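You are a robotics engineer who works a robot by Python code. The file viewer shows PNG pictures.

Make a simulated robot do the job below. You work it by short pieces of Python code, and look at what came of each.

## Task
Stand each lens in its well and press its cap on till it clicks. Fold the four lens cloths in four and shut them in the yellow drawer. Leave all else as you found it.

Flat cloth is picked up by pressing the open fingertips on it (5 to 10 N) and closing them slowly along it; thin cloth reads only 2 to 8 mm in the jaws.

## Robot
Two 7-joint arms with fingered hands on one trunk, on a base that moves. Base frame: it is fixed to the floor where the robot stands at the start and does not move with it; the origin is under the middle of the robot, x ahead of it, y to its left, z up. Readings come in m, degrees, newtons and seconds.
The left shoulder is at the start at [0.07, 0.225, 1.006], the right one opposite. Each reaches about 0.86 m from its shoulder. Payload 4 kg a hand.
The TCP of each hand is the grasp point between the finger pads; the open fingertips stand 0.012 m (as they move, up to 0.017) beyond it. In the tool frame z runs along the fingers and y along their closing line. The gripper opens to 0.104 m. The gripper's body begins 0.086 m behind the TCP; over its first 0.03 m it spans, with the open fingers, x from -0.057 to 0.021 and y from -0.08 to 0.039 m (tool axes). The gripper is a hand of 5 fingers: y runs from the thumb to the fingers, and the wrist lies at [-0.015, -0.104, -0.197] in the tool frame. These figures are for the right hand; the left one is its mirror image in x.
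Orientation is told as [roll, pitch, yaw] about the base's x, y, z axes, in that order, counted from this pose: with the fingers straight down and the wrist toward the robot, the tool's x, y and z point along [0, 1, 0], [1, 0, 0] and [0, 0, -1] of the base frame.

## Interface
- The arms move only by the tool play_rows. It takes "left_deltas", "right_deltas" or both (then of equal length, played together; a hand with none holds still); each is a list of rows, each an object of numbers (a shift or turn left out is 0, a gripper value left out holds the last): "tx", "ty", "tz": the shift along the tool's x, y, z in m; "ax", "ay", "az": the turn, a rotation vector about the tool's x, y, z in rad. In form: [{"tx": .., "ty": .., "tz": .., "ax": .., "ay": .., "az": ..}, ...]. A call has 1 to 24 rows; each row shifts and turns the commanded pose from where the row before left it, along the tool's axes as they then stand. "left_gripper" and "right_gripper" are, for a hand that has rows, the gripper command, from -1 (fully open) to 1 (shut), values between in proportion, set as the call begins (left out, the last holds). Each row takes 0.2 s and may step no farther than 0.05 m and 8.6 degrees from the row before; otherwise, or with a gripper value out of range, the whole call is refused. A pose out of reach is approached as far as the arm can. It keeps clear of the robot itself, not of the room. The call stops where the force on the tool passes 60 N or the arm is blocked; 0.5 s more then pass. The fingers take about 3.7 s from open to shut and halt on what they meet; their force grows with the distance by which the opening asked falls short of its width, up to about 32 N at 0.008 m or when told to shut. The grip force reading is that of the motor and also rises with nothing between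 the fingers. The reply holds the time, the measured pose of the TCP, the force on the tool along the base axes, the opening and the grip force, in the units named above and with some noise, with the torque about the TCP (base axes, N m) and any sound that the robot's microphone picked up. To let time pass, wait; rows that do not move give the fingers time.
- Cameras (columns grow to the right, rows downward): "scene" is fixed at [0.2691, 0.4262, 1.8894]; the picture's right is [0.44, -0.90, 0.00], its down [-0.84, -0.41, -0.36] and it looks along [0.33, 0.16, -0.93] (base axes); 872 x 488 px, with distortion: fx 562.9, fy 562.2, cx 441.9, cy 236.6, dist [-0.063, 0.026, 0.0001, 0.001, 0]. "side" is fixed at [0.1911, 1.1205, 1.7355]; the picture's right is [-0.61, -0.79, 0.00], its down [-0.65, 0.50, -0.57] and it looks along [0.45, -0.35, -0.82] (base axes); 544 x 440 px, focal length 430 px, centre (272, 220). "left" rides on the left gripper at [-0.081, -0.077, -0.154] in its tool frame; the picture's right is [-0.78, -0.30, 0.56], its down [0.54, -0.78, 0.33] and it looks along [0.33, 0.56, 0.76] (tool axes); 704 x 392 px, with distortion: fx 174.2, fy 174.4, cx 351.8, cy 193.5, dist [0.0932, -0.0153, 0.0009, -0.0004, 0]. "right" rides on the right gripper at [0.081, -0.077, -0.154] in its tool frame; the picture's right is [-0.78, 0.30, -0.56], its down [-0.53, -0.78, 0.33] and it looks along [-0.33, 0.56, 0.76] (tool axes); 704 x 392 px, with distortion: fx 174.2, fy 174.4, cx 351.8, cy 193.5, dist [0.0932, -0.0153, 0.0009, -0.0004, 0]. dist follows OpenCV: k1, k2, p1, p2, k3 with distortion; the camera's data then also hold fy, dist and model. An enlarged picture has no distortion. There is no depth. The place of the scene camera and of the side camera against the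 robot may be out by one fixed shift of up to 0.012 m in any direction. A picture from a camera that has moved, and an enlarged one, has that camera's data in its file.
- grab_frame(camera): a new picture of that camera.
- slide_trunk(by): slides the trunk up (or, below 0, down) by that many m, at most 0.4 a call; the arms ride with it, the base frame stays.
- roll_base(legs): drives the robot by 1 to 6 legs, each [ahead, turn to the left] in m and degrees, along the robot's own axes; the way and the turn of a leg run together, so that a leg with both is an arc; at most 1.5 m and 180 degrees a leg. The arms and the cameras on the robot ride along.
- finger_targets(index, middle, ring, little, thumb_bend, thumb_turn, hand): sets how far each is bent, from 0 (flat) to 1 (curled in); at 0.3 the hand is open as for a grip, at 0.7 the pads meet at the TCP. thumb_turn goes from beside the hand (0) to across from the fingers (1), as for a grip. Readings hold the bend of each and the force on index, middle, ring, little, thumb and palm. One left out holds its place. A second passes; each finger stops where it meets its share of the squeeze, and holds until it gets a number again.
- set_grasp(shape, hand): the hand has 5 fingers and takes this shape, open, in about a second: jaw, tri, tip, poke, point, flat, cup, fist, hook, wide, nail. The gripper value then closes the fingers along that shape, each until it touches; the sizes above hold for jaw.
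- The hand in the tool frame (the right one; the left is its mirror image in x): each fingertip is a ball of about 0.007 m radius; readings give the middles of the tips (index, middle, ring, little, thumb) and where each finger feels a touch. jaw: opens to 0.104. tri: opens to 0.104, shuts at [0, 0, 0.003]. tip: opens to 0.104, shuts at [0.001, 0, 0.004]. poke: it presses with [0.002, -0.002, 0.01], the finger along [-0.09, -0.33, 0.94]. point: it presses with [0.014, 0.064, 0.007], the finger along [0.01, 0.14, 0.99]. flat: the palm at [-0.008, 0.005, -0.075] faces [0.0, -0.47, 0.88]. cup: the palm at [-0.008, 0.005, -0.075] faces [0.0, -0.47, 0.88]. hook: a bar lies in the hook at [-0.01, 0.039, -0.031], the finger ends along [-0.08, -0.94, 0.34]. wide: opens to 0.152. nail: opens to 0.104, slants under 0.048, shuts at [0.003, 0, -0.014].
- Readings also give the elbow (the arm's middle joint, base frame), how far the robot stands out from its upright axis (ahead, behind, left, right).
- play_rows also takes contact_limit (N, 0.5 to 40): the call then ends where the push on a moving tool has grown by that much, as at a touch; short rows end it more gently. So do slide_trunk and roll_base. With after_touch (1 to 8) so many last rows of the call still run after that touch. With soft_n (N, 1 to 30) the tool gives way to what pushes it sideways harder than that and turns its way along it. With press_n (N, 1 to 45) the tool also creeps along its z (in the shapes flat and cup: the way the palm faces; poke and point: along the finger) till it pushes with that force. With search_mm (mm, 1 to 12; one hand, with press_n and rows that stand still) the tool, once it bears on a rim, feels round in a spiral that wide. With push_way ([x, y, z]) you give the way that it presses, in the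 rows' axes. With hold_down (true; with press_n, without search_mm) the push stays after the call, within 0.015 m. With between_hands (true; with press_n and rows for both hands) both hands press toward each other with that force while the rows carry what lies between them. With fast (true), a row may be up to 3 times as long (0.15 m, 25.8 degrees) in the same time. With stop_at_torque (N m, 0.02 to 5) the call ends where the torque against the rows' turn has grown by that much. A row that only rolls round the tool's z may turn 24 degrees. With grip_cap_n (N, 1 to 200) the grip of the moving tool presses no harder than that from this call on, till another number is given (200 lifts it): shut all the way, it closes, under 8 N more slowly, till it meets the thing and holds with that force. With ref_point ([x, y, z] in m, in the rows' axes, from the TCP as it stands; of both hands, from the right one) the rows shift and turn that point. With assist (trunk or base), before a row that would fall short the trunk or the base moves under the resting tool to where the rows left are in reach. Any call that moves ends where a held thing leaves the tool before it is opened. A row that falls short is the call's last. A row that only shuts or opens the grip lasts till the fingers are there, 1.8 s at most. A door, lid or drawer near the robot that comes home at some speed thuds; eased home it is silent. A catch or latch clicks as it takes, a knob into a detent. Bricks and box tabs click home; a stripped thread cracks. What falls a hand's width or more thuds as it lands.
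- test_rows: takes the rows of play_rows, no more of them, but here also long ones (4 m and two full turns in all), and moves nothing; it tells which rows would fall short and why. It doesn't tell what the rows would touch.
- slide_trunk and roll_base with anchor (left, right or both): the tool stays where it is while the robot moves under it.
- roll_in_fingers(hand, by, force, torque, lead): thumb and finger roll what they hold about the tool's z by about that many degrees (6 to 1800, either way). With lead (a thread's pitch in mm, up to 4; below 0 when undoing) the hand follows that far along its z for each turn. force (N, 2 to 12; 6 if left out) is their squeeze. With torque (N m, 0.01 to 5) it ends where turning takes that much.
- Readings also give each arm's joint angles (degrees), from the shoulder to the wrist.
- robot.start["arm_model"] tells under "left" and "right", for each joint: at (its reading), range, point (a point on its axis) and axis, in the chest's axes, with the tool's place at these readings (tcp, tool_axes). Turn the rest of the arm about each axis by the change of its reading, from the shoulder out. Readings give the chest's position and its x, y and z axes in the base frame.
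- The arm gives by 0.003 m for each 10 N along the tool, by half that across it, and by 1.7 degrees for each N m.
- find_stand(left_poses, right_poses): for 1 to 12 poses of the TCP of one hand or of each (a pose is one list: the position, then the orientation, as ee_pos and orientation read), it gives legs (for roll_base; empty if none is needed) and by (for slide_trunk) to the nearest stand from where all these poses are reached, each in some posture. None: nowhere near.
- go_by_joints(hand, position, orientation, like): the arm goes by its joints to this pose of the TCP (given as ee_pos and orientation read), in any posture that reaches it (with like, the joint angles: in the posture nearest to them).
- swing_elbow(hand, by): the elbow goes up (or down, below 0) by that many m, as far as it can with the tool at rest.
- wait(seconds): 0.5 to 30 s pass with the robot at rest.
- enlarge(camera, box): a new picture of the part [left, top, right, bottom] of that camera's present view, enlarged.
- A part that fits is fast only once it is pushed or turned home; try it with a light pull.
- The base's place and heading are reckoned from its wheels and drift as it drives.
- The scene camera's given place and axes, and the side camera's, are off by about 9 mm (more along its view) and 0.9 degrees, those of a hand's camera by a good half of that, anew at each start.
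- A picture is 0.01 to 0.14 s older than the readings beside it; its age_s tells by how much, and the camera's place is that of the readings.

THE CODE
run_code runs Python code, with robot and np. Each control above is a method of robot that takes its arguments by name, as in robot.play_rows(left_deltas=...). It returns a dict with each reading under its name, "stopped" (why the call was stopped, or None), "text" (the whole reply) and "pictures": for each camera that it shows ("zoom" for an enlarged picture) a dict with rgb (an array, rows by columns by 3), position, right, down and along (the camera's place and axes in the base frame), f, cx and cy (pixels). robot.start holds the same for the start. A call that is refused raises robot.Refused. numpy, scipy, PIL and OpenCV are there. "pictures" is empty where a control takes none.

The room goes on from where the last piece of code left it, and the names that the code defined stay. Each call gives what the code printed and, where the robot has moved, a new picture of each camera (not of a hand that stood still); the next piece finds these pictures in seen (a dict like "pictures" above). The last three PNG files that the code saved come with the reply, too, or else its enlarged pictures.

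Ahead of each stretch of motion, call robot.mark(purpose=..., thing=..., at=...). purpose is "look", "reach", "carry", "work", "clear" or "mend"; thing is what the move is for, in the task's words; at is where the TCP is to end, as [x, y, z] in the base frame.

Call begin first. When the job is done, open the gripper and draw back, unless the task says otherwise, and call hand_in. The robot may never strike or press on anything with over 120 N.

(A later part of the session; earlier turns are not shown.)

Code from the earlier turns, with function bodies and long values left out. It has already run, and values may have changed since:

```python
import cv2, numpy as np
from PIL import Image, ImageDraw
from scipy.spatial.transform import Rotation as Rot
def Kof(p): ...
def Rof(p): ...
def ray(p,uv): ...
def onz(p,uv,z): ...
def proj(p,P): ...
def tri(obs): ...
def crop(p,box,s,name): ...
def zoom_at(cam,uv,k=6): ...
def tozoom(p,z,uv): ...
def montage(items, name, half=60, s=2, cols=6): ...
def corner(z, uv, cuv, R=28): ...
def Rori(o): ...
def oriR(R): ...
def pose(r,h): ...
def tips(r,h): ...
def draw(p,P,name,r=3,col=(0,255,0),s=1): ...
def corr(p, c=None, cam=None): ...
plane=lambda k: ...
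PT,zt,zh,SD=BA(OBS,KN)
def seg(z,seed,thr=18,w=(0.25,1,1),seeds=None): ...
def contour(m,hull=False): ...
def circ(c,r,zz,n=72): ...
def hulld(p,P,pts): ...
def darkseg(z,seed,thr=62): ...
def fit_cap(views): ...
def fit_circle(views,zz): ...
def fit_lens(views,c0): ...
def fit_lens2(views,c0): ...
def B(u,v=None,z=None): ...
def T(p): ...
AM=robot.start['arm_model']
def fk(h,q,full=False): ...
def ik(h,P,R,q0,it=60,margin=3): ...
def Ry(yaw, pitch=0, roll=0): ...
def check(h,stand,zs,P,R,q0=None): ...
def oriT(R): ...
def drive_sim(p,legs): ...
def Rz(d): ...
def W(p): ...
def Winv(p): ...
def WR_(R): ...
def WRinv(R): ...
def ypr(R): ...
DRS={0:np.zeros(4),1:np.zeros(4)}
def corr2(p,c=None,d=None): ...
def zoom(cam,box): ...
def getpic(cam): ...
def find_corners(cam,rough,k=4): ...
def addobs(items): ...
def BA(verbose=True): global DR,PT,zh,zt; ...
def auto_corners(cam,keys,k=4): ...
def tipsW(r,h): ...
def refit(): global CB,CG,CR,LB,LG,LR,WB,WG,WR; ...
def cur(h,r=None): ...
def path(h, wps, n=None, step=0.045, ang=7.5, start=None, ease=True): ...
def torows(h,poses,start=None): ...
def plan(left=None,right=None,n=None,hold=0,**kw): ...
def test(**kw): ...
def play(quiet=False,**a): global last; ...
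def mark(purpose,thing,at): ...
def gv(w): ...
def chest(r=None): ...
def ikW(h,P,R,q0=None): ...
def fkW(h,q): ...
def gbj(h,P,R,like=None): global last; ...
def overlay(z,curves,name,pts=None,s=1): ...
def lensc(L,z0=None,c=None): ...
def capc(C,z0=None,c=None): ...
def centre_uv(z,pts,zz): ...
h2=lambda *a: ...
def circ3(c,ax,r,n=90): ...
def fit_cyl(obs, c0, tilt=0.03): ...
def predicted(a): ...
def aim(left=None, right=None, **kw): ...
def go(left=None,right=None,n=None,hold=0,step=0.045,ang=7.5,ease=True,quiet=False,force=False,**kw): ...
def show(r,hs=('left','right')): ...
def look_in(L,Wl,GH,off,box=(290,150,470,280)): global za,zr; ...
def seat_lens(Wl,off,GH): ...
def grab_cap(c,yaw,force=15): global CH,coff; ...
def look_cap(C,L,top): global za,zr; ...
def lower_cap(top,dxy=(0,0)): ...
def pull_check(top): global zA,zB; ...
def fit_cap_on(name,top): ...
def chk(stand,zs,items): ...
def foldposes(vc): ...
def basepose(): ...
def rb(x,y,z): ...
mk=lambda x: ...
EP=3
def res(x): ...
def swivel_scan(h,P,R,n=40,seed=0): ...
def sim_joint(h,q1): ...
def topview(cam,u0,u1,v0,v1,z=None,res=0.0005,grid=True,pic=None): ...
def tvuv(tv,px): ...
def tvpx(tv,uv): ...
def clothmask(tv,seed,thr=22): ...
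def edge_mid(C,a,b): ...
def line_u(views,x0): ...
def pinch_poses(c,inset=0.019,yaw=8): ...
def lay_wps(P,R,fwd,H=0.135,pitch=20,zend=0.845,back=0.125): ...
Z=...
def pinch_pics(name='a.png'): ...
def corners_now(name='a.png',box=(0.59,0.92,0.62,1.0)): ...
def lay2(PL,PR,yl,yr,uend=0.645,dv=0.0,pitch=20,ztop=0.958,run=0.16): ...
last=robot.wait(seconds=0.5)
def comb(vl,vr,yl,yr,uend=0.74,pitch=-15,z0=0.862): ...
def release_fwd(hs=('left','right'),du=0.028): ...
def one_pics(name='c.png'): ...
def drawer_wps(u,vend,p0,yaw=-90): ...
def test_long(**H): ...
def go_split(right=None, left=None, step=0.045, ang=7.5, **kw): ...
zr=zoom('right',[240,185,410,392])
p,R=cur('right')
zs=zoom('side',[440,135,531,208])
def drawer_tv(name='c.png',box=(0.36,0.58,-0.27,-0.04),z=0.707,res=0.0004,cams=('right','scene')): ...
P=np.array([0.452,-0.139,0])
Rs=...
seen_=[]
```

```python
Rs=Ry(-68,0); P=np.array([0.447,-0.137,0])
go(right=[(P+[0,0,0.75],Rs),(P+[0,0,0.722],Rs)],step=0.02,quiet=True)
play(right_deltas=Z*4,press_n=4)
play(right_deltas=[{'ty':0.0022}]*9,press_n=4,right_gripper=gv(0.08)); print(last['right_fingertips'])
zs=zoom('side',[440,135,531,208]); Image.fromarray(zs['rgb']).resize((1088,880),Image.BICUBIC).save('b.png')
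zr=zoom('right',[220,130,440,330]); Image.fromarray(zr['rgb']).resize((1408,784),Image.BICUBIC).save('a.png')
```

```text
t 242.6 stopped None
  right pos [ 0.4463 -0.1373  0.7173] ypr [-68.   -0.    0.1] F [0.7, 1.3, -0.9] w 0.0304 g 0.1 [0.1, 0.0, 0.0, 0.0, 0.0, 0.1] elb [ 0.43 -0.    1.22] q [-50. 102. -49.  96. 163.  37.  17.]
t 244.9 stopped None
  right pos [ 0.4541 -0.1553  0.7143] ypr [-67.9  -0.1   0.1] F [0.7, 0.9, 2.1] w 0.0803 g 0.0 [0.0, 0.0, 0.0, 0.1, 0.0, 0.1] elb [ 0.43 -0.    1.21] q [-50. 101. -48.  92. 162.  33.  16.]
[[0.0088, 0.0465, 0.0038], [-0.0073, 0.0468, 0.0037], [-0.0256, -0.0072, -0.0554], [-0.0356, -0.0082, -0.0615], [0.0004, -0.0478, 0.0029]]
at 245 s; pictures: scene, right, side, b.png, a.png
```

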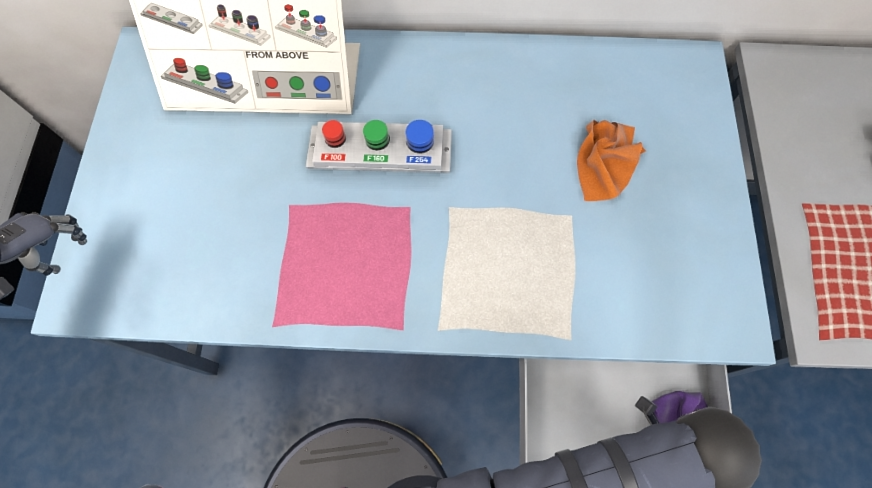

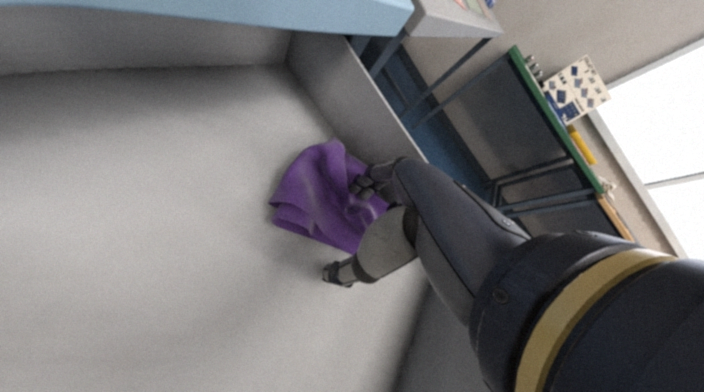

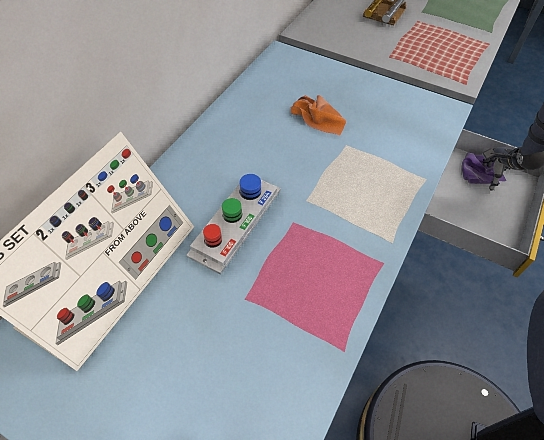

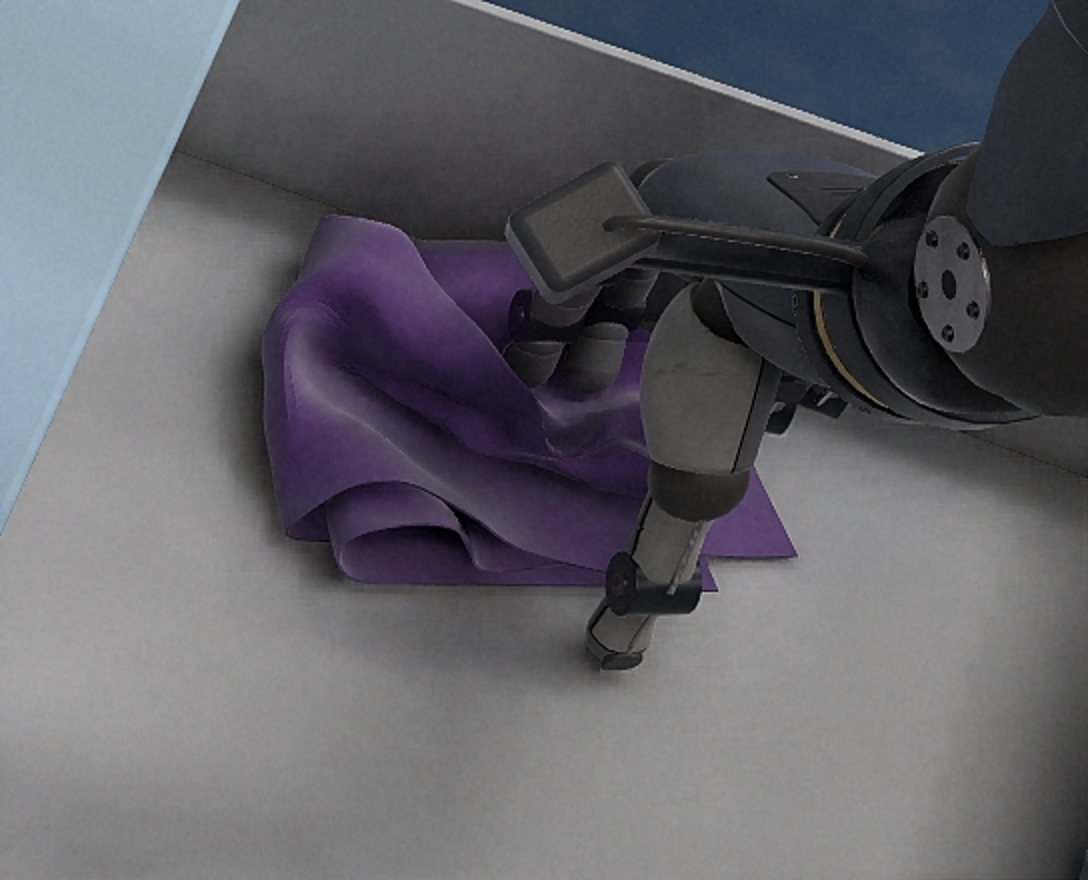

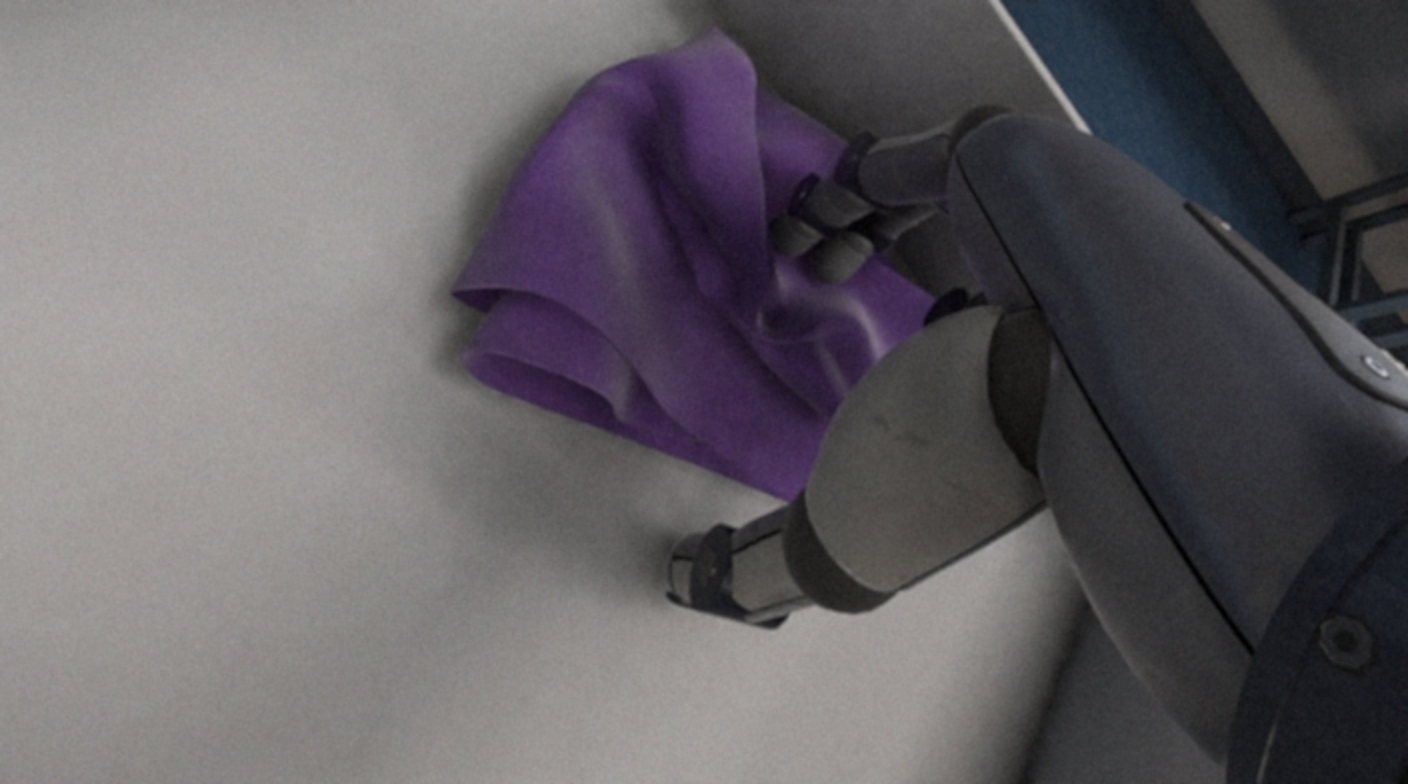

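```python
p,R=cur('right')
mark('clear','purple lens cloth',(0.5,-0.1,0.92))
go(right=[(p+[0,0.002,0.035],R),(p+[0.0,0.02,0.10],Ry(-55))],right_gripper=gv(0.05))
zs=zoom('side',[440,135,531,208]); Image.fromarray(zs['rgb']).resize((1088,880),Image.BICUBIC).save('b.png'); drawer_tv()
qn={'left':[45,40,-40,90,45,-75,20],'right':[45,40,-40,90,60,-75,20]}
def foldposes(vc,vl=None):
    vl=vc if vl is None else vl
    return [('pin','left',(.75,vc+.10,.835),Ry(-12)),('pin','right',(.75,vc-.10,.835),Ry(12)),('back','left',(.54,vl+.10,.95),Ry(-12)),('back','right',(.54,vl-.10,.95),Ry(12)),('low','left',(.54,vl+.10,.86),Ry(-12,-10)),('low','right',(.54,vl-.10,.86),Ry(12,-10)),('2nd','right',(.70,vl,.835),Ry(90))]
chk((0.11,0.516,-5),1.19,foldposes(.503)+[('lw','right',(.515,.2,.86),Ry(90)),('lw2','right',(.515,0.0,.72),Ry(90)),('lw3','right',(.385,0.2,.86),Ry(90)),('rw','right',(.385,-.29,.85),Ry(-90))])
chk((0.11,0.516,-20),1.19,foldposes(.185,.32))
for w in ([((0.58,-0.08,0.93),Ry(-20)),((0.74,0.10,0.93),Ry(0)),((0.80,0.45,0.92),Ry(25))],[((0.55,-0.05,0.93),Ry(-10)),((0.70,0.15,0.93),Ry(-10)),((0.80,0.45,0.92),Ry(25))]):
    a=plan(right=w,step=0.049); print(len(a['right_deltas']),robot.test_rows(**a)['text'].split('\n')[0][:200])
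```

```text
t 246.2 stopped None
  right pos [ 0.4537 -0.1349  0.8149] ypr [-55.1   0.1  -0.1] F [1.1, 0.3, 0.8] w 0.0484 g 0.1 [0.0, 0.0, 0.0, 0.1, 0.0, 0.0] elb [0.47 0.03 1.3 ] q [-40. 118. -70. 107. 139.  42.  35.]
(0.11, 0.516, -5) 1.19
   pin left [ 47.  29. -53.  88.  30. -69.  39.] 0.0 0.0 [0.44 0.86 1.  ]
   pin right [ 53.  19. -60.  78.  33. -65.  34.] 0.0 0.0 [0.41 0.17 1.01]
   back left [ 68.  48. -77. 139.  41. -91.  78.] 0.0 0.0 [0.44 0.95 1.11]
   back right [ 70.  41. -78. 132.  43. -86.  70.] 0.0 0.0 [0.39 0.06 1.1 ]
   low left [ 52.  45. -72. 128.  37. -88.  69.] 0.0 0.0 [0.42 0.93 1.04]
   low right [ 57.  37. -76. 121.  40. -84.  62.] 0.0 0.0 [0.38 0.08 1.04]
   2nd right [ 62.   7. -63.  54.  86. -70. -61.] 0.0 0.0 [0.45 0.24 1.04]
   lw right [ 35.  63. -43. 101. 102. -76. -71.] 0.0 0.0 [ 0.24 -0.01  1.07]
   lw2 right [  34.   53.  -39.   47.  101.  -87. -118.] 0.0 0.0 [0.27 0.02 1.03]
   lw3 right [  3.  89. -30. 124. 112. -53. -77.] 0.0 0.0 [ 0.15 -0.04  1.18]
   rw right [  4.  95. -40.  74.  62. -48.  90.] 0.0 0.0 [ 0.15 -0.04  1.21]
(0.11, 0.516, -20) 1.19
   pin left [ 60.   3. -65.  60.  21. -73.  61.] 0.0 0.0 [0.52 0.61 1.03]
   pin right [ 63.  16. -47.  37.  63. -54. -25.] 0.0 0.0 [0.35 0.11 1.06]
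   back left [ 89.  28. -98. 129.  49. -96. 109.] 0.0 0.0 [0.58 0.73 1.18]
   back right [ 57.  48. -59. 119.  55. -73.  31.] 0.0 0.0 [ 0.21 -0.01  1.07]
   low left [ 64.  30. -85. 119.  39. -96.  94.] 0.0 0.0 [0.55 0.75 1.06]
   low right [ 52.  42. -64. 109.  52. -73.  27.] 0.0 0.0 [0.22 0.01 1.04]
   2nd right [ 71.  -7. -56.  15.  88. -82. -95.] 0.0 0.0 [0.41 0.23 1.1 ]
18 every row is in reach
20 every row is in reach
at 246 s; pictures: scene, right, side, b.png, c.png
```

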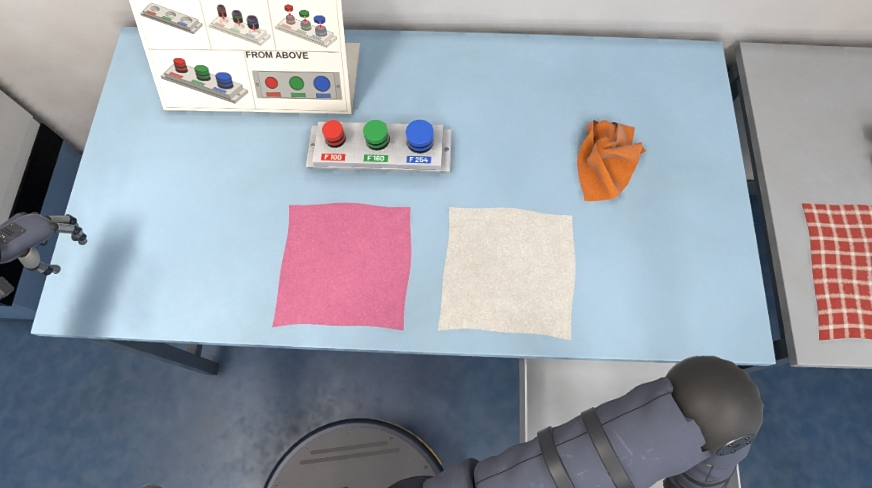

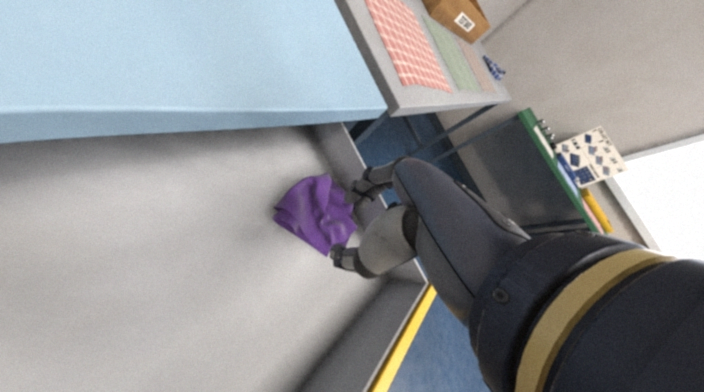

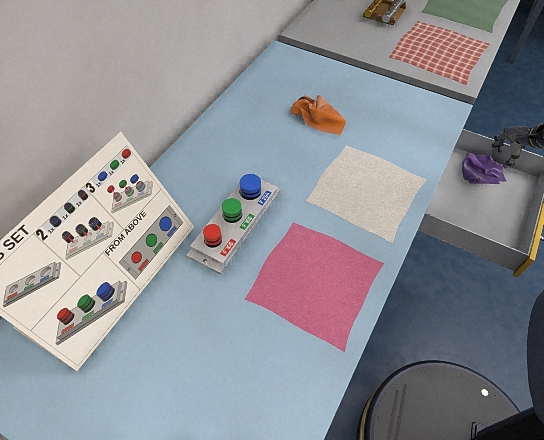

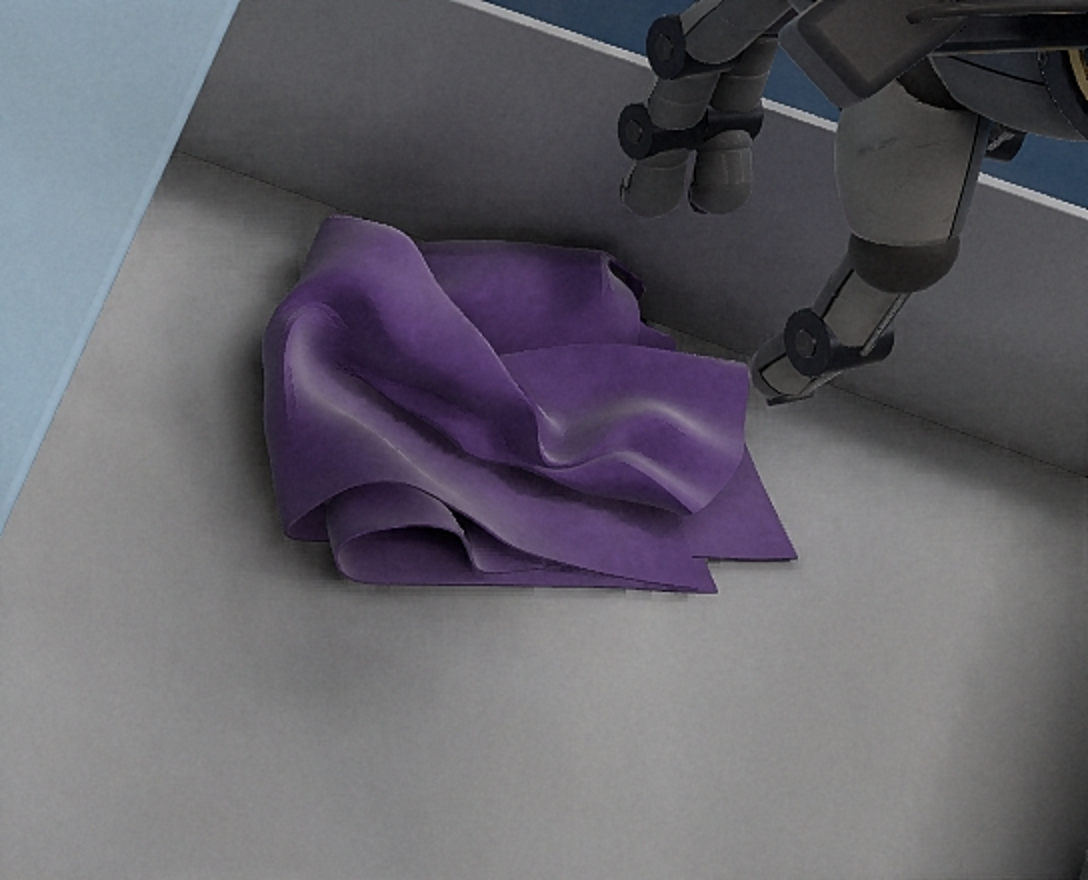

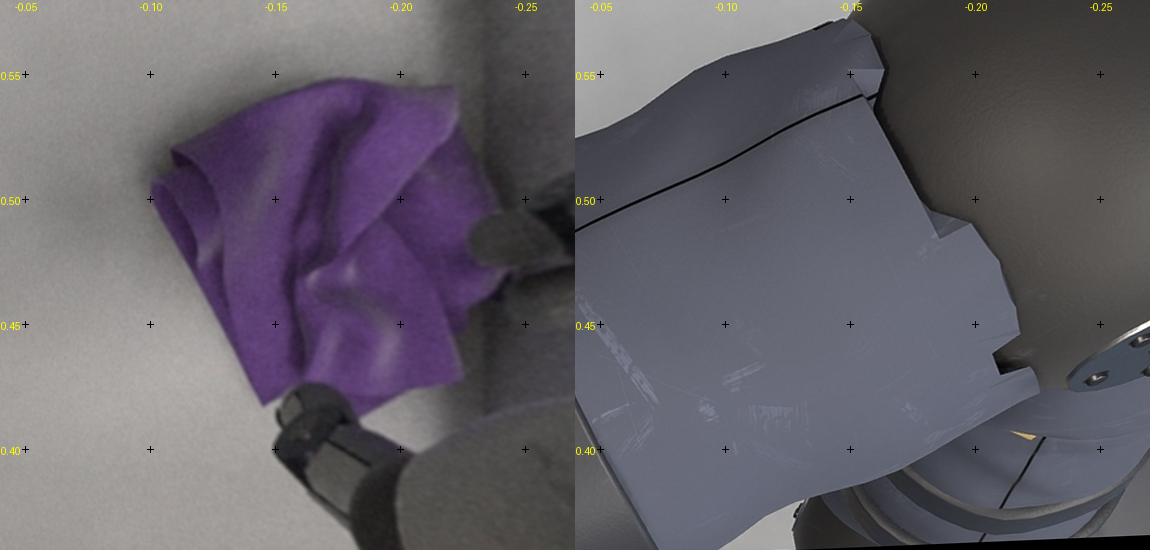

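```python
Image.fromarray(getpic('scene')['rgb']).save('a.png')
Image.fromarray(getpic('side')['rgb']).save('b.png')
drawer_tv('c.png')
show(last); print(basepose())
```

```text
t 246.2 stopped None
  left pos [0.72   1.0001 0.9191] ypr [-25.   -0.1  -0.1] F [0.3, -1.0, -1.0] w 0.0493 g 0.1 [0.0, 0.0, 0.0, 0.1, 0.1, 0.0] elb [0.33 1.03 1.04] q [ 34.  53. -19.  86.  74. -74. -26.]
  right pos [ 0.4537 -0.1349  0.8149] ypr [-55.1   0.1  -0.1] F [1.1, 0.3, 0.8] w 0.0484 g 0.1 [0.0, 0.0, 0.0, 0.1, 0.0, 0.0] elb [0.47 0.03 1.3 ] q [-40. 118. -70. 107. 139.  42.  35.]
[0.2219 0.5173 9.7742]
at 246 s; pictures: a.png, b.png, c.png
```

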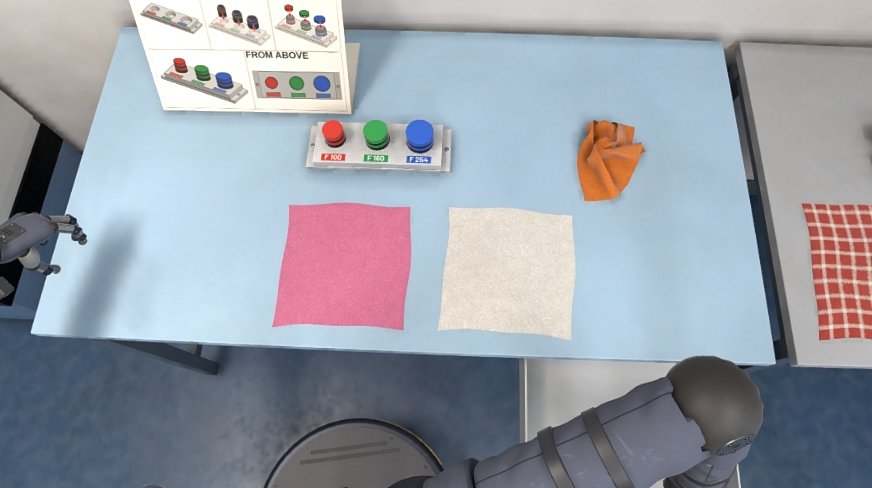

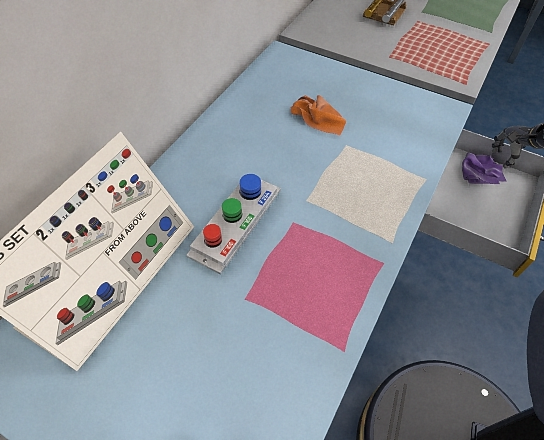

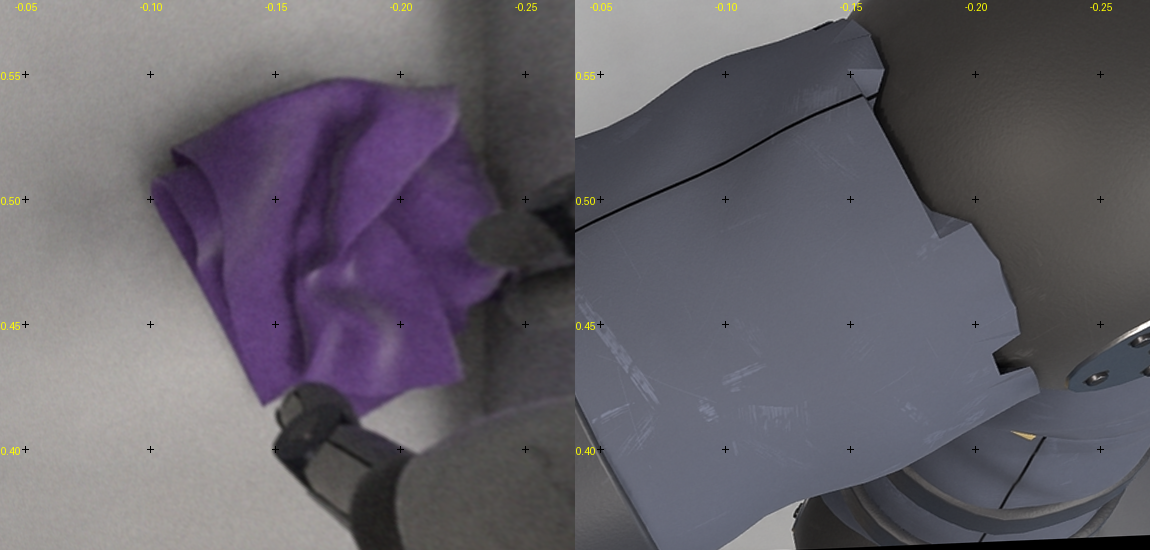

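```python
b0=basepose(); legs=[[-0.11,-15]]; b1=drive_sim(b0,legs); print(b0,b1)
def premap(P,R,b0,b1):
    r=Rot.from_euler('z',b0[2]-b1[2],degrees=True).as_matrix()
    p=r@(np.array(P)-[b1[0],b1[1],0])+[b0[0],b0[1],0]
    return p,r@R
PL,RL,PR,RR,a=pinch_poses('p',0.028,12); print(PL,PR,a)
hl=premap(PL+[-0.01,0.01,0.90],RL,b0,b1); hr=premap(PR+[-0.01,-0.01,0.90],RR,b0,b1); print(hl[0],ypr(hl[1]),hr[0],ypr(hr[1]))
wl=[hl]; wr=[((0.58,-0.08,0.93),Ry(-20)),((0.74,0.10,0.93),Ry(0)),hr]
print(test_long(left=[hl,hl,hl],right=wr))
print(len(path('right',wr)),len(path('left',wl)))
```

```text
[0.2219 0.5173 9.7742] [ 0.1123  0.5129 -5.2258]
[0.7479 0.5985 0.    ] [0.7515 0.4015 0.    ] 1.0478947469686517
[0.8014 0.7715 0.9   ] [ 4.0479 -0.      0.    ] [0.8611 0.5628 0.9   ] [28.0479 -0.      0.    ]
right hand would fall short: row 3 (row 3: joint 2, 5 at its end (1 is at the shoulder); short by 0.349 m and 21.0 degrees; another posture of the arm reaches the last pose; with assist the robot looks for a place from which the rows are in reach)
22 7
at 246 s; pictures: scene, side
```

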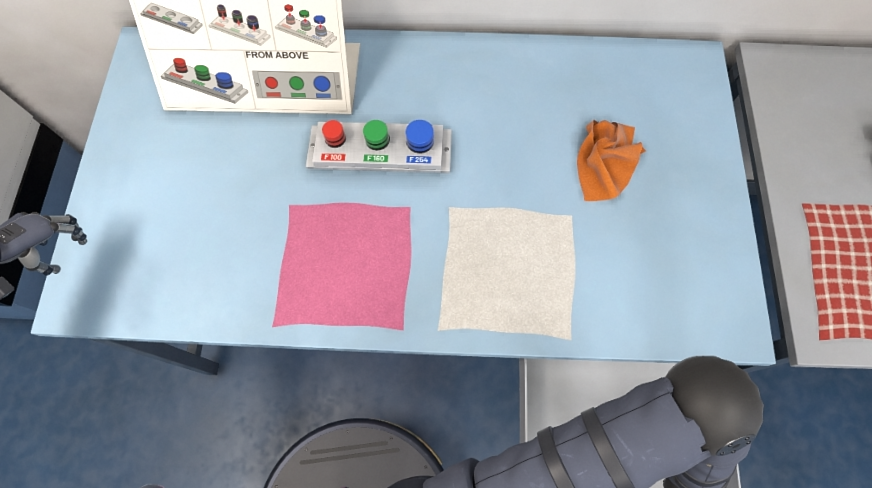

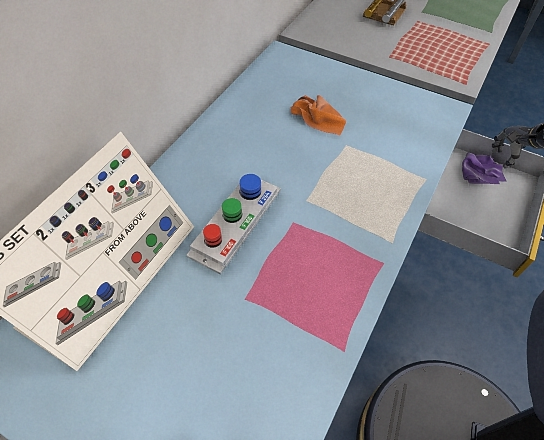

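```python
for wr in ([((0.58,-0.08,0.93),Ry(-20)),((0.74,0.10,0.93),Ry(0)),((0.80,0.45,0.92),Ry(25)),hr],
           [((0.58,-0.08,0.93),Ry(-20)),((0.80,0.10,0.93),Ry(0)),((0.86,0.35,0.92),Ry(20)),hr],
           [((0.60,-0.08,0.92),Ry(-25)),((0.82,0.15,0.92),Ry(0)),hr],
           [((0.60,-0.08,0.92),Ry(-25)),((0.80,0.12,0.92),Ry(0)),((0.85,0.40,0.91),Ry(20))]):
    print(test_long(right=wr)); 
    try: test(right=wr)
    except Exception as e: print(e)
    print()
```

```text
right hand would fall short: row 3, 4 (row 3: joint 2, 5 at its end (1 is at the shoulder); short by 0.213 m and 14.0 degrees; another posture of the arm reaches the last pose; with assist the robot looks for a place from which the rows are in reach)
{'right_deltas': 22} every row is in reach
right fingertips at the last pose, as now bent (base frame): [[0.581, 0.876, 0.898], [0.594, 0.864, 0.898], [0.582, 0.824, 0.958], [0.59, 0.817, 0.964], [0.548, 0.823, 0.899]]

right hand would fall short: row 3, 4 (row 3: joint 2, 5 at its end (1 is at the shoulder); short by 0.109 m and 8.0 degrees; another posture of the arm reaches the last pose; with assist the robot looks for a place from which the rows are in reach)
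{'right_deltas': 23} right hand would fall short: row 20, 21, 22, 23 (row 20: joint 1, 2 at its end (1 is at the shoulder); short by 0.006 m and 0.0 degrees; another posture of the arm reaches the last pose; with assist the robot looks for a place from which the rows are in reach)
right fingertips at the last pose, as now bent (base frame): [[0.581, 0.876, 0.898], [0.594, 0.864, 0.898], [0.583, 0.824, 0.958], [0.591, 0.817, 0.964], [0.549, 0.823, 0.899]]

right hand would fall short: row 3 (row 3: joint 2, 5 at its end (1 is at the shoulder); short by 0.359 m and 24.0 degrees; another posture of the arm reaches the last pose; with assist the robot looks for a place from which the rows are in reach)
{'right_deltas': 22} right hand would fall short: row 14, 15, 16, 17, 18, 19, 20, 21, 22 (row 14: joint 2, 5 at its end (1 is at the shoulder); short by 0.013 m and 1.0 degrees; another posture of the arm reaches the last pose; with assist the robot looks for a place from which the rows are in reach)
right fingertips at the last pose, as now bent (base frame): [[0.58, 0.876, 0.898], [0.594, 0.864, 0.898], [0.582, 0.824, 0.958], [0.59, 0.816, 0.964], [0.548, 0.822, 0.899]]

right hand would fall short: row 3 (row 3: joint 2, 5 at its end (1 is at the shoulder); short by 0.179 m and 12.0 degrees; another posture of the arm reaches the last pose; with assist the robot looks for a place from which the rows are in reach)
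{'right_deltas': 19} right hand would fall short: row 15, 16, 17, 18, 19 (row 15: joint 2, 5 at its end (1 is at the shoulder); short by 0.013 m and 1.0 degrees; another posture of the arm reaches the last pose; with assist the robot looks for a place from which the rows are in reach)
right fingertips at the last pose, as now bent (base frame): [[0.637, 0.72, 0.907], [0.649, 0.706, 0.907], [0.632, 0.668, 0.967], [0.639, 0.659, 0.973], [0.598, 0.671, 0.908]]
at 246 s; pictures: scene, side
```

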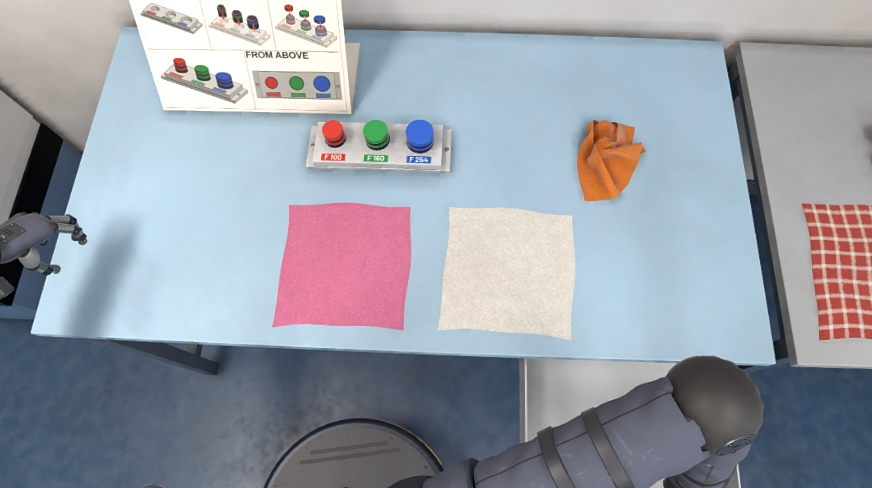

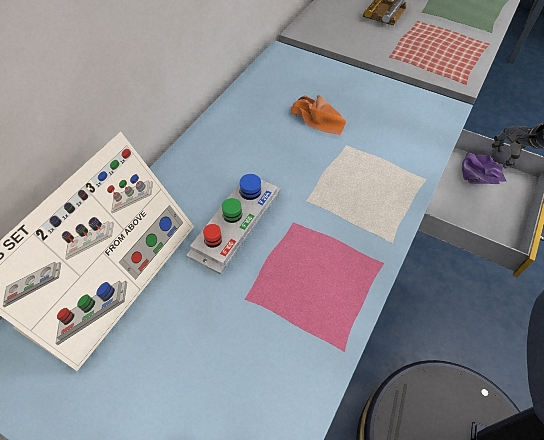

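```python
print(qn); print(AM['right']['range'] if 'range' in AM['right'] else AM['right'].keys())
print(ikW('right',hr[0],hr[1],qn['right']))
print(ikW('right',hr[0],hr[1]))
```

```text
{'left': [45, 40, -40, 90, 45, -75, 20], 'right': [45, 40, -40, 90, 60, -75, 20]}
[[-66.0, 170.0], [-23.0, 147.0], [-147.0, 147.0], [2.0, 144.0], [-164.0, 164.0], [-115.0, 115.0], [-172.0, 172.0]]
(array([ 59.67  ,  24.0334, -61.3992,  85.4964,  40.2568, -70.3217,  34.9231]), np.float64(1.716587549445839e-16), np.float64(6.060956185297812e-14), array([0.6142, 0.2403, 1.046 ]))
(array([-59.4723, 144.    ,   9.9506, 102.8381, 161.    ,  21.6376, -11.1955]), np.float64(0.22845581385611963), np.float64(24.028555711471494), array([0.5977, 0.1633, 1.3133]))
at 246 s; pictures: none, as the robot has not moved
```

```python
q1=ikW('right',hr[0],hr[1],qn['right'])[0]
for P0,R0_ in (((0.52,-0.10,0.95),Ry(-35)),((0.58,-0.08,0.95),Ry(-20)),((0.74,0.10,0.95),Ry(0))):
    q0=ikW('right',P0,R0_)[0]; print(P0,q0.round())
    for s in np.linspace(0,1,9):
        p,R_,pts=fkW('right',q0+(q1-q0)*s); print('   tcp',p.round(3),ypr(R_).round(),'elbow',pts[3].round(2))
# can the elbow come down here?
for P0,R0_ in (((0.74,0.10,0.93),Ry(0)),((0.80,0.25,0.93),Ry(10))):
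    S=swivel_scan('right',np.array(P0),R0_)
    print(P0)
    for m,q,el in sorted(S,key=lambda x:x[2][2])[::3]: print(round(m),q.round(),el.round(2))
```

```text
(0.52, -0.1, 0.95) [ -1. 138. -83. 115. 107.  20.  36.]
   tcp [ 0.52 -0.1   0.95] [-35.   0.  -0.] elbow [0.37 0.08 1.42]
   tcp [ 0.535 -0.043  0.862] [-28. -10.   6.] elbow [0.36 0.03 1.36]
   tcp [0.566 0.028 0.794] [-17. -16.  12.] elbow [ 0.36 -0.01  1.28]
   tcp [0.613 0.107 0.748] [ -6. -17.  16.] elbow [ 0.38 -0.02  1.2 ]
   tcp [0.669 0.193 0.727] [  5. -16.  17.] elbow [ 0.42 -0.    1.13]
   tcp [0.731 0.284 0.732] [ 13. -13.  16.] elbow [0.47 0.04 1.08]
   tcp [0.79  0.378 0.764] [20. -9. 12.] elbow [0.52 0.09 1.05]
   tcp [0.836 0.472 0.821] [25. -5.  6.] elbow [0.57 0.16 1.03]
   tcp [0.861 0.563 0.9  ] [28.  0. -0.] elbow [0.61 0.24 1.05]
(0.58, -0.08, 0.95) [  8. 133. -76. 110.  77.  11.  51.]
   tcp [ 0.58 -0.08  0.95] [-20.   0.  -0.] elbow [0.35 0.06 1.4 ]
   tcp [ 0.603 -0.042  0.875] [-16.  -4.   3.] elbow [0.35 0.01 1.34]
   tcp [0.641 0.015 0.815] [-10.  -7.   6.] elbow [ 0.36 -0.01  1.26]
   tcp [0.688 0.087 0.774] [-4. -8.  8.] elbow [ 0.39 -0.01  1.19]
   tcp [0.74  0.172 0.755] [ 3. -8.  9.] elbow [0.43 0.   1.13]
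   tcp [0.789 0.266 0.759] [10. -6.  8.] elbow [0.48 0.04 1.08]
   tcp [0.83  0.366 0.787] [16. -4.  7.] elbow [0.53 0.1  1.05]
   tcp [0.856 0.466 0.836] [22. -2.  4.] elbow [0.58 0.16 1.04]
   tcp [0.861 0.563 0.9  ] [28.  0. -0.] elbow [0.61 0.24 1.05]
(0.74, 0.1, 0.95) [-23. 140. -33. 113. 122.   9.  17.]
   tcp [0.74 0.1  0.95] [ 0.  0. -0.] elbow [0.48 0.11 1.41]
   tcp [0.721 0.079 0.925] [-3. -2.  6.] elbow [0.43 0.05 1.37]
   tcp [0.711 0.085 0.883] [-3. -5. 11.] elbow [0.4  0.01 1.3 ]
   tcp [0.716 0.121 0.837] [-0. -7. 15.] elbow [ 0.39 -0.01  1.22]
   tcp [0.737 0.184 0.8  ] [ 5. -8. 18.] elbow [ 0.41 -0.    1.14]
   tcp [0.769 0.267 0.782] [11. -9. 18.] elbow [0.46 0.03 1.08]
   tcp [0.807 0.363 0.792] [18. -7. 15.] elbow [0.51 0.08 1.04]
   tcp [0.84  0.464 0.832] [23. -5.  9.] elbow [0.57 0.16 1.03]
   tcp [0.861 0.563 0.9  ] [28.  0. -0.] elbow [0.61 0.24 1.05]
(0.74, 0.1, 0.93)
6 [  12.   26.   38.  113. -150.  102.  166.] [0.43 0.17 0.91]
14 [  11.   27.   38.  113.   31. -101.  -13.] [0.43 0.17 0.91]
29 [ -5.  46.  30. 113.  48. -86.   6.] [0.37 0.07 0.97]
31 [-10.  52.  29. 113.  51. -80.  10.] [0.36 0.05 1.  ]
31 [-26.  66.  31. 113.  59. -66.  21.] [0.34 0.   1.07]
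31 [  92.   99. -104.  113.   65.  -46.   33.] [ 0.35 -0.02  1.19]
19 [ 101.   -4.  111.  113.  -54.  -76. -109.] [0.65 0.37 1.25]
31 [ 11. 107. -38. 113.  67. -28.  46.] [ 0.38 -0.    1.28]
27 [ -11.  120.  -29.  113. -124.   14. -112.] [0.42 0.03 1.35]
18 [-19. 129. -30. 113.  13.  -7. 119.] [0.45 0.07 1.38]
(0.8, 0.25, 0.93)
3 [  23.   15.   18.  112. -161.  102.  169.] [0.48 0.24 0.91]
3 [  23.   15.   18.  112. -161.  102.  169.] [0.48 0.24 0.91]
28 [ 18.  43.  -1. 112.  40. -87.  15.] [0.46 0.1  0.97]
32 [ 19.  54.  -9. 112.  46. -80.  23.] [0.45 0.07 1.01]
32 [ 34.  71. -37. 112.  54. -65.  37.] [0.46 0.02 1.1 ]
32 [ 46.  74. -51. 112.  56. -60.  40.] [0.46 0.02 1.13]
3 [ -63.  107.   46.  112. -121.   43. -126.] [0.48 0.02 1.23]
3 [ 111.  -20.  127.  112.  -56.  -59. -107.] [0.6  0.46 1.3 ]
4 [ 113.  -19.  129.  112.  -56.  -58. -108.] [0.6  0.45 1.31]
21 [ -41.  126.   10.  112. -125.   24. -105.] [0.51 0.07 1.33]
at 246 s; pictures: none, as the robot has not moved
```

```python
wr=[((0.58,-0.08,0.93),Ry(-20)),((0.74,0.10,0.93),Ry(0)),((0.80,0.45,0.92),Ry(25)),hr]
mark('reach','pink lens cloth',hr[0])
r=go(left=[hl],right=wr)
```

```text
t 252.8 stopped None
  left pos [0.8014 0.7714 0.8984] ypr [ 4.1 -0.  -0.1] F [-0.8, -0.1, -2.1] w 0.0493 g 0.1 [0.0, 0.0, 0.1, 0.1, 0.0, 0.0] elb [0.44 0.91 0.98] q [ 42.  24. -37.  96.  26. -84.  32.]
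  right pos [0.8607 0.5631 0.9001] ypr [28.1  0.1  0.3] F [1.1, -0.8, -0.3] w 0.049 g 0.0 [0.1, 0.0, 0.1, 0.0, 0.0, 0.0] elb [0.6  0.26 1.01] q [ 52.  19. -48.  86.  33. -76.  27.]
at 253 s; pictures: scene, right, left, side
```

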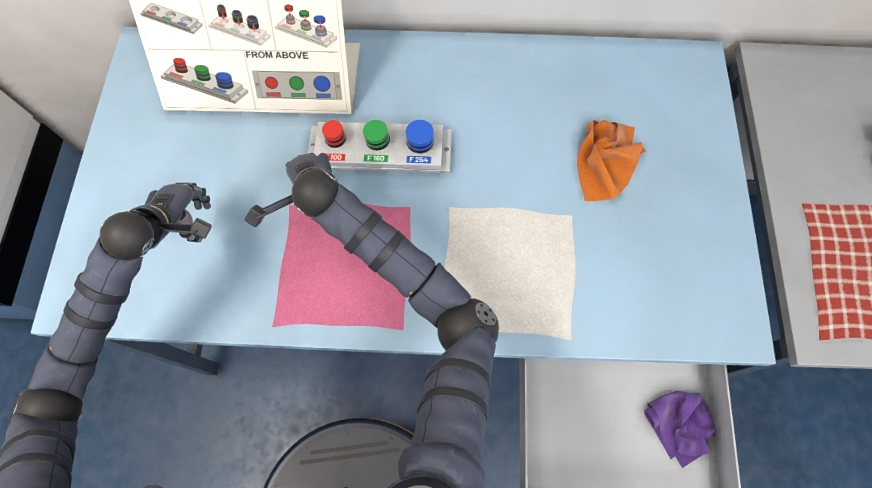

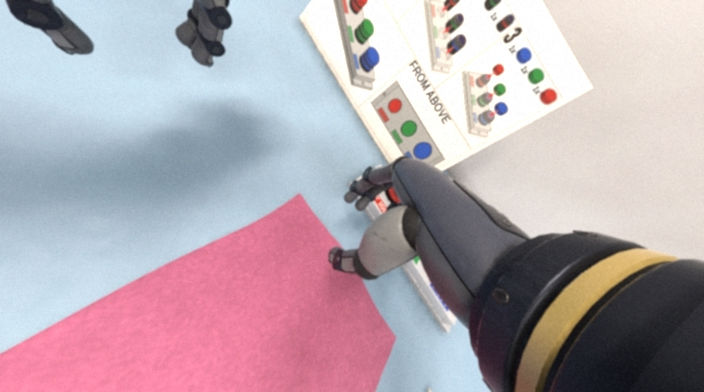

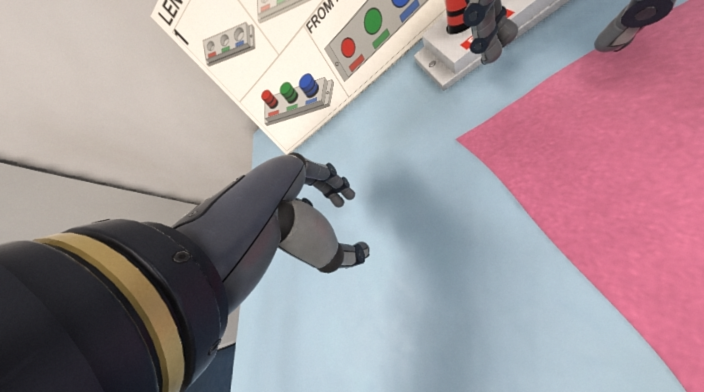

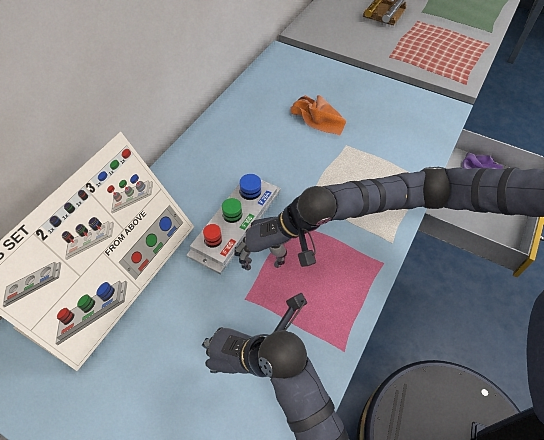

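```python
mark('reach','pink lens cloth',PR+[-0.01,-0.01,0.90])
last=robot.roll_base(legs=legs); 
EP+=1; DRS[EP]=DRS[EP-1].copy(); DR=DRS[EP]
show(last); print(basepose()); print(list(PT.keys()))
items=[]
for cam in ('left','right'):
    items+=auto_corners(cam,[k for k in PT if k[0] in 'pw' and k[1:] in ('FL','FR','NL','NR')])
print([(l,np.round(uv,1)) for z,uv,l in items])
```

```text
t 254.7 stopped None
  left pos [0.7399 0.6078 0.8975] ypr [-10.9  -0.1  -0.2] F [0.6, -0.7, -2.4] w 0.0493 g 0.0 [0.0, 0.0, 0.1, 0.0, 0.0, 0.0] elb [0.43 0.84 0.98] q [ 42.  24. -37.  96.  26. -84.  32.]
  right pos [0.7435 0.391  0.8995] ypr [13.1 -0.   0.3] F [1.5, 1.0, -0.3] w 0.049 g 0.0 [0.0, 0.1, 0.0, 0.0, 0.1, 0.0] elb [0.41 0.17 1.01] q [ 52.  19. -48.  86.  33. -76.  27.]
[ 0.1098  0.5108 -5.5258]
['wFL', 'wFR', 'wNR', 'wNL', 'pFL', 'pFR', 'pNR', 'pNL', 'uFR', 'uNR', 'uFL', 'oN', 'cFL', 'cNL', 'hFL', 'hFR', 'hNR', 'hNL', 'uNL', 'lB', 'lG', 'hbTL', 'hbTR', 'hbBR', 'hbBL']
[('wFL left', array([337.3,  79.8])), ('pFL left', array([331.2, 184.6])), ('pFR left', array([368. , 185.2])), ('pNL left', array([360.5, 195.8])), ('wFL right', array([344.8, 184.2])), ('wFR right', array([375.1, 180.7])), ('wNL right', array([355.3, 334.9])), ('pFL right', array([354.5, 198.2])), ('pFR right', array([362.8, 175.1])), ('pNR right', array([352.5, 213.8]))]
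at 255 s; pictures: scene, right, left, side, 644_zoom.png, 645_zoom.png, 646_zoom.png
```

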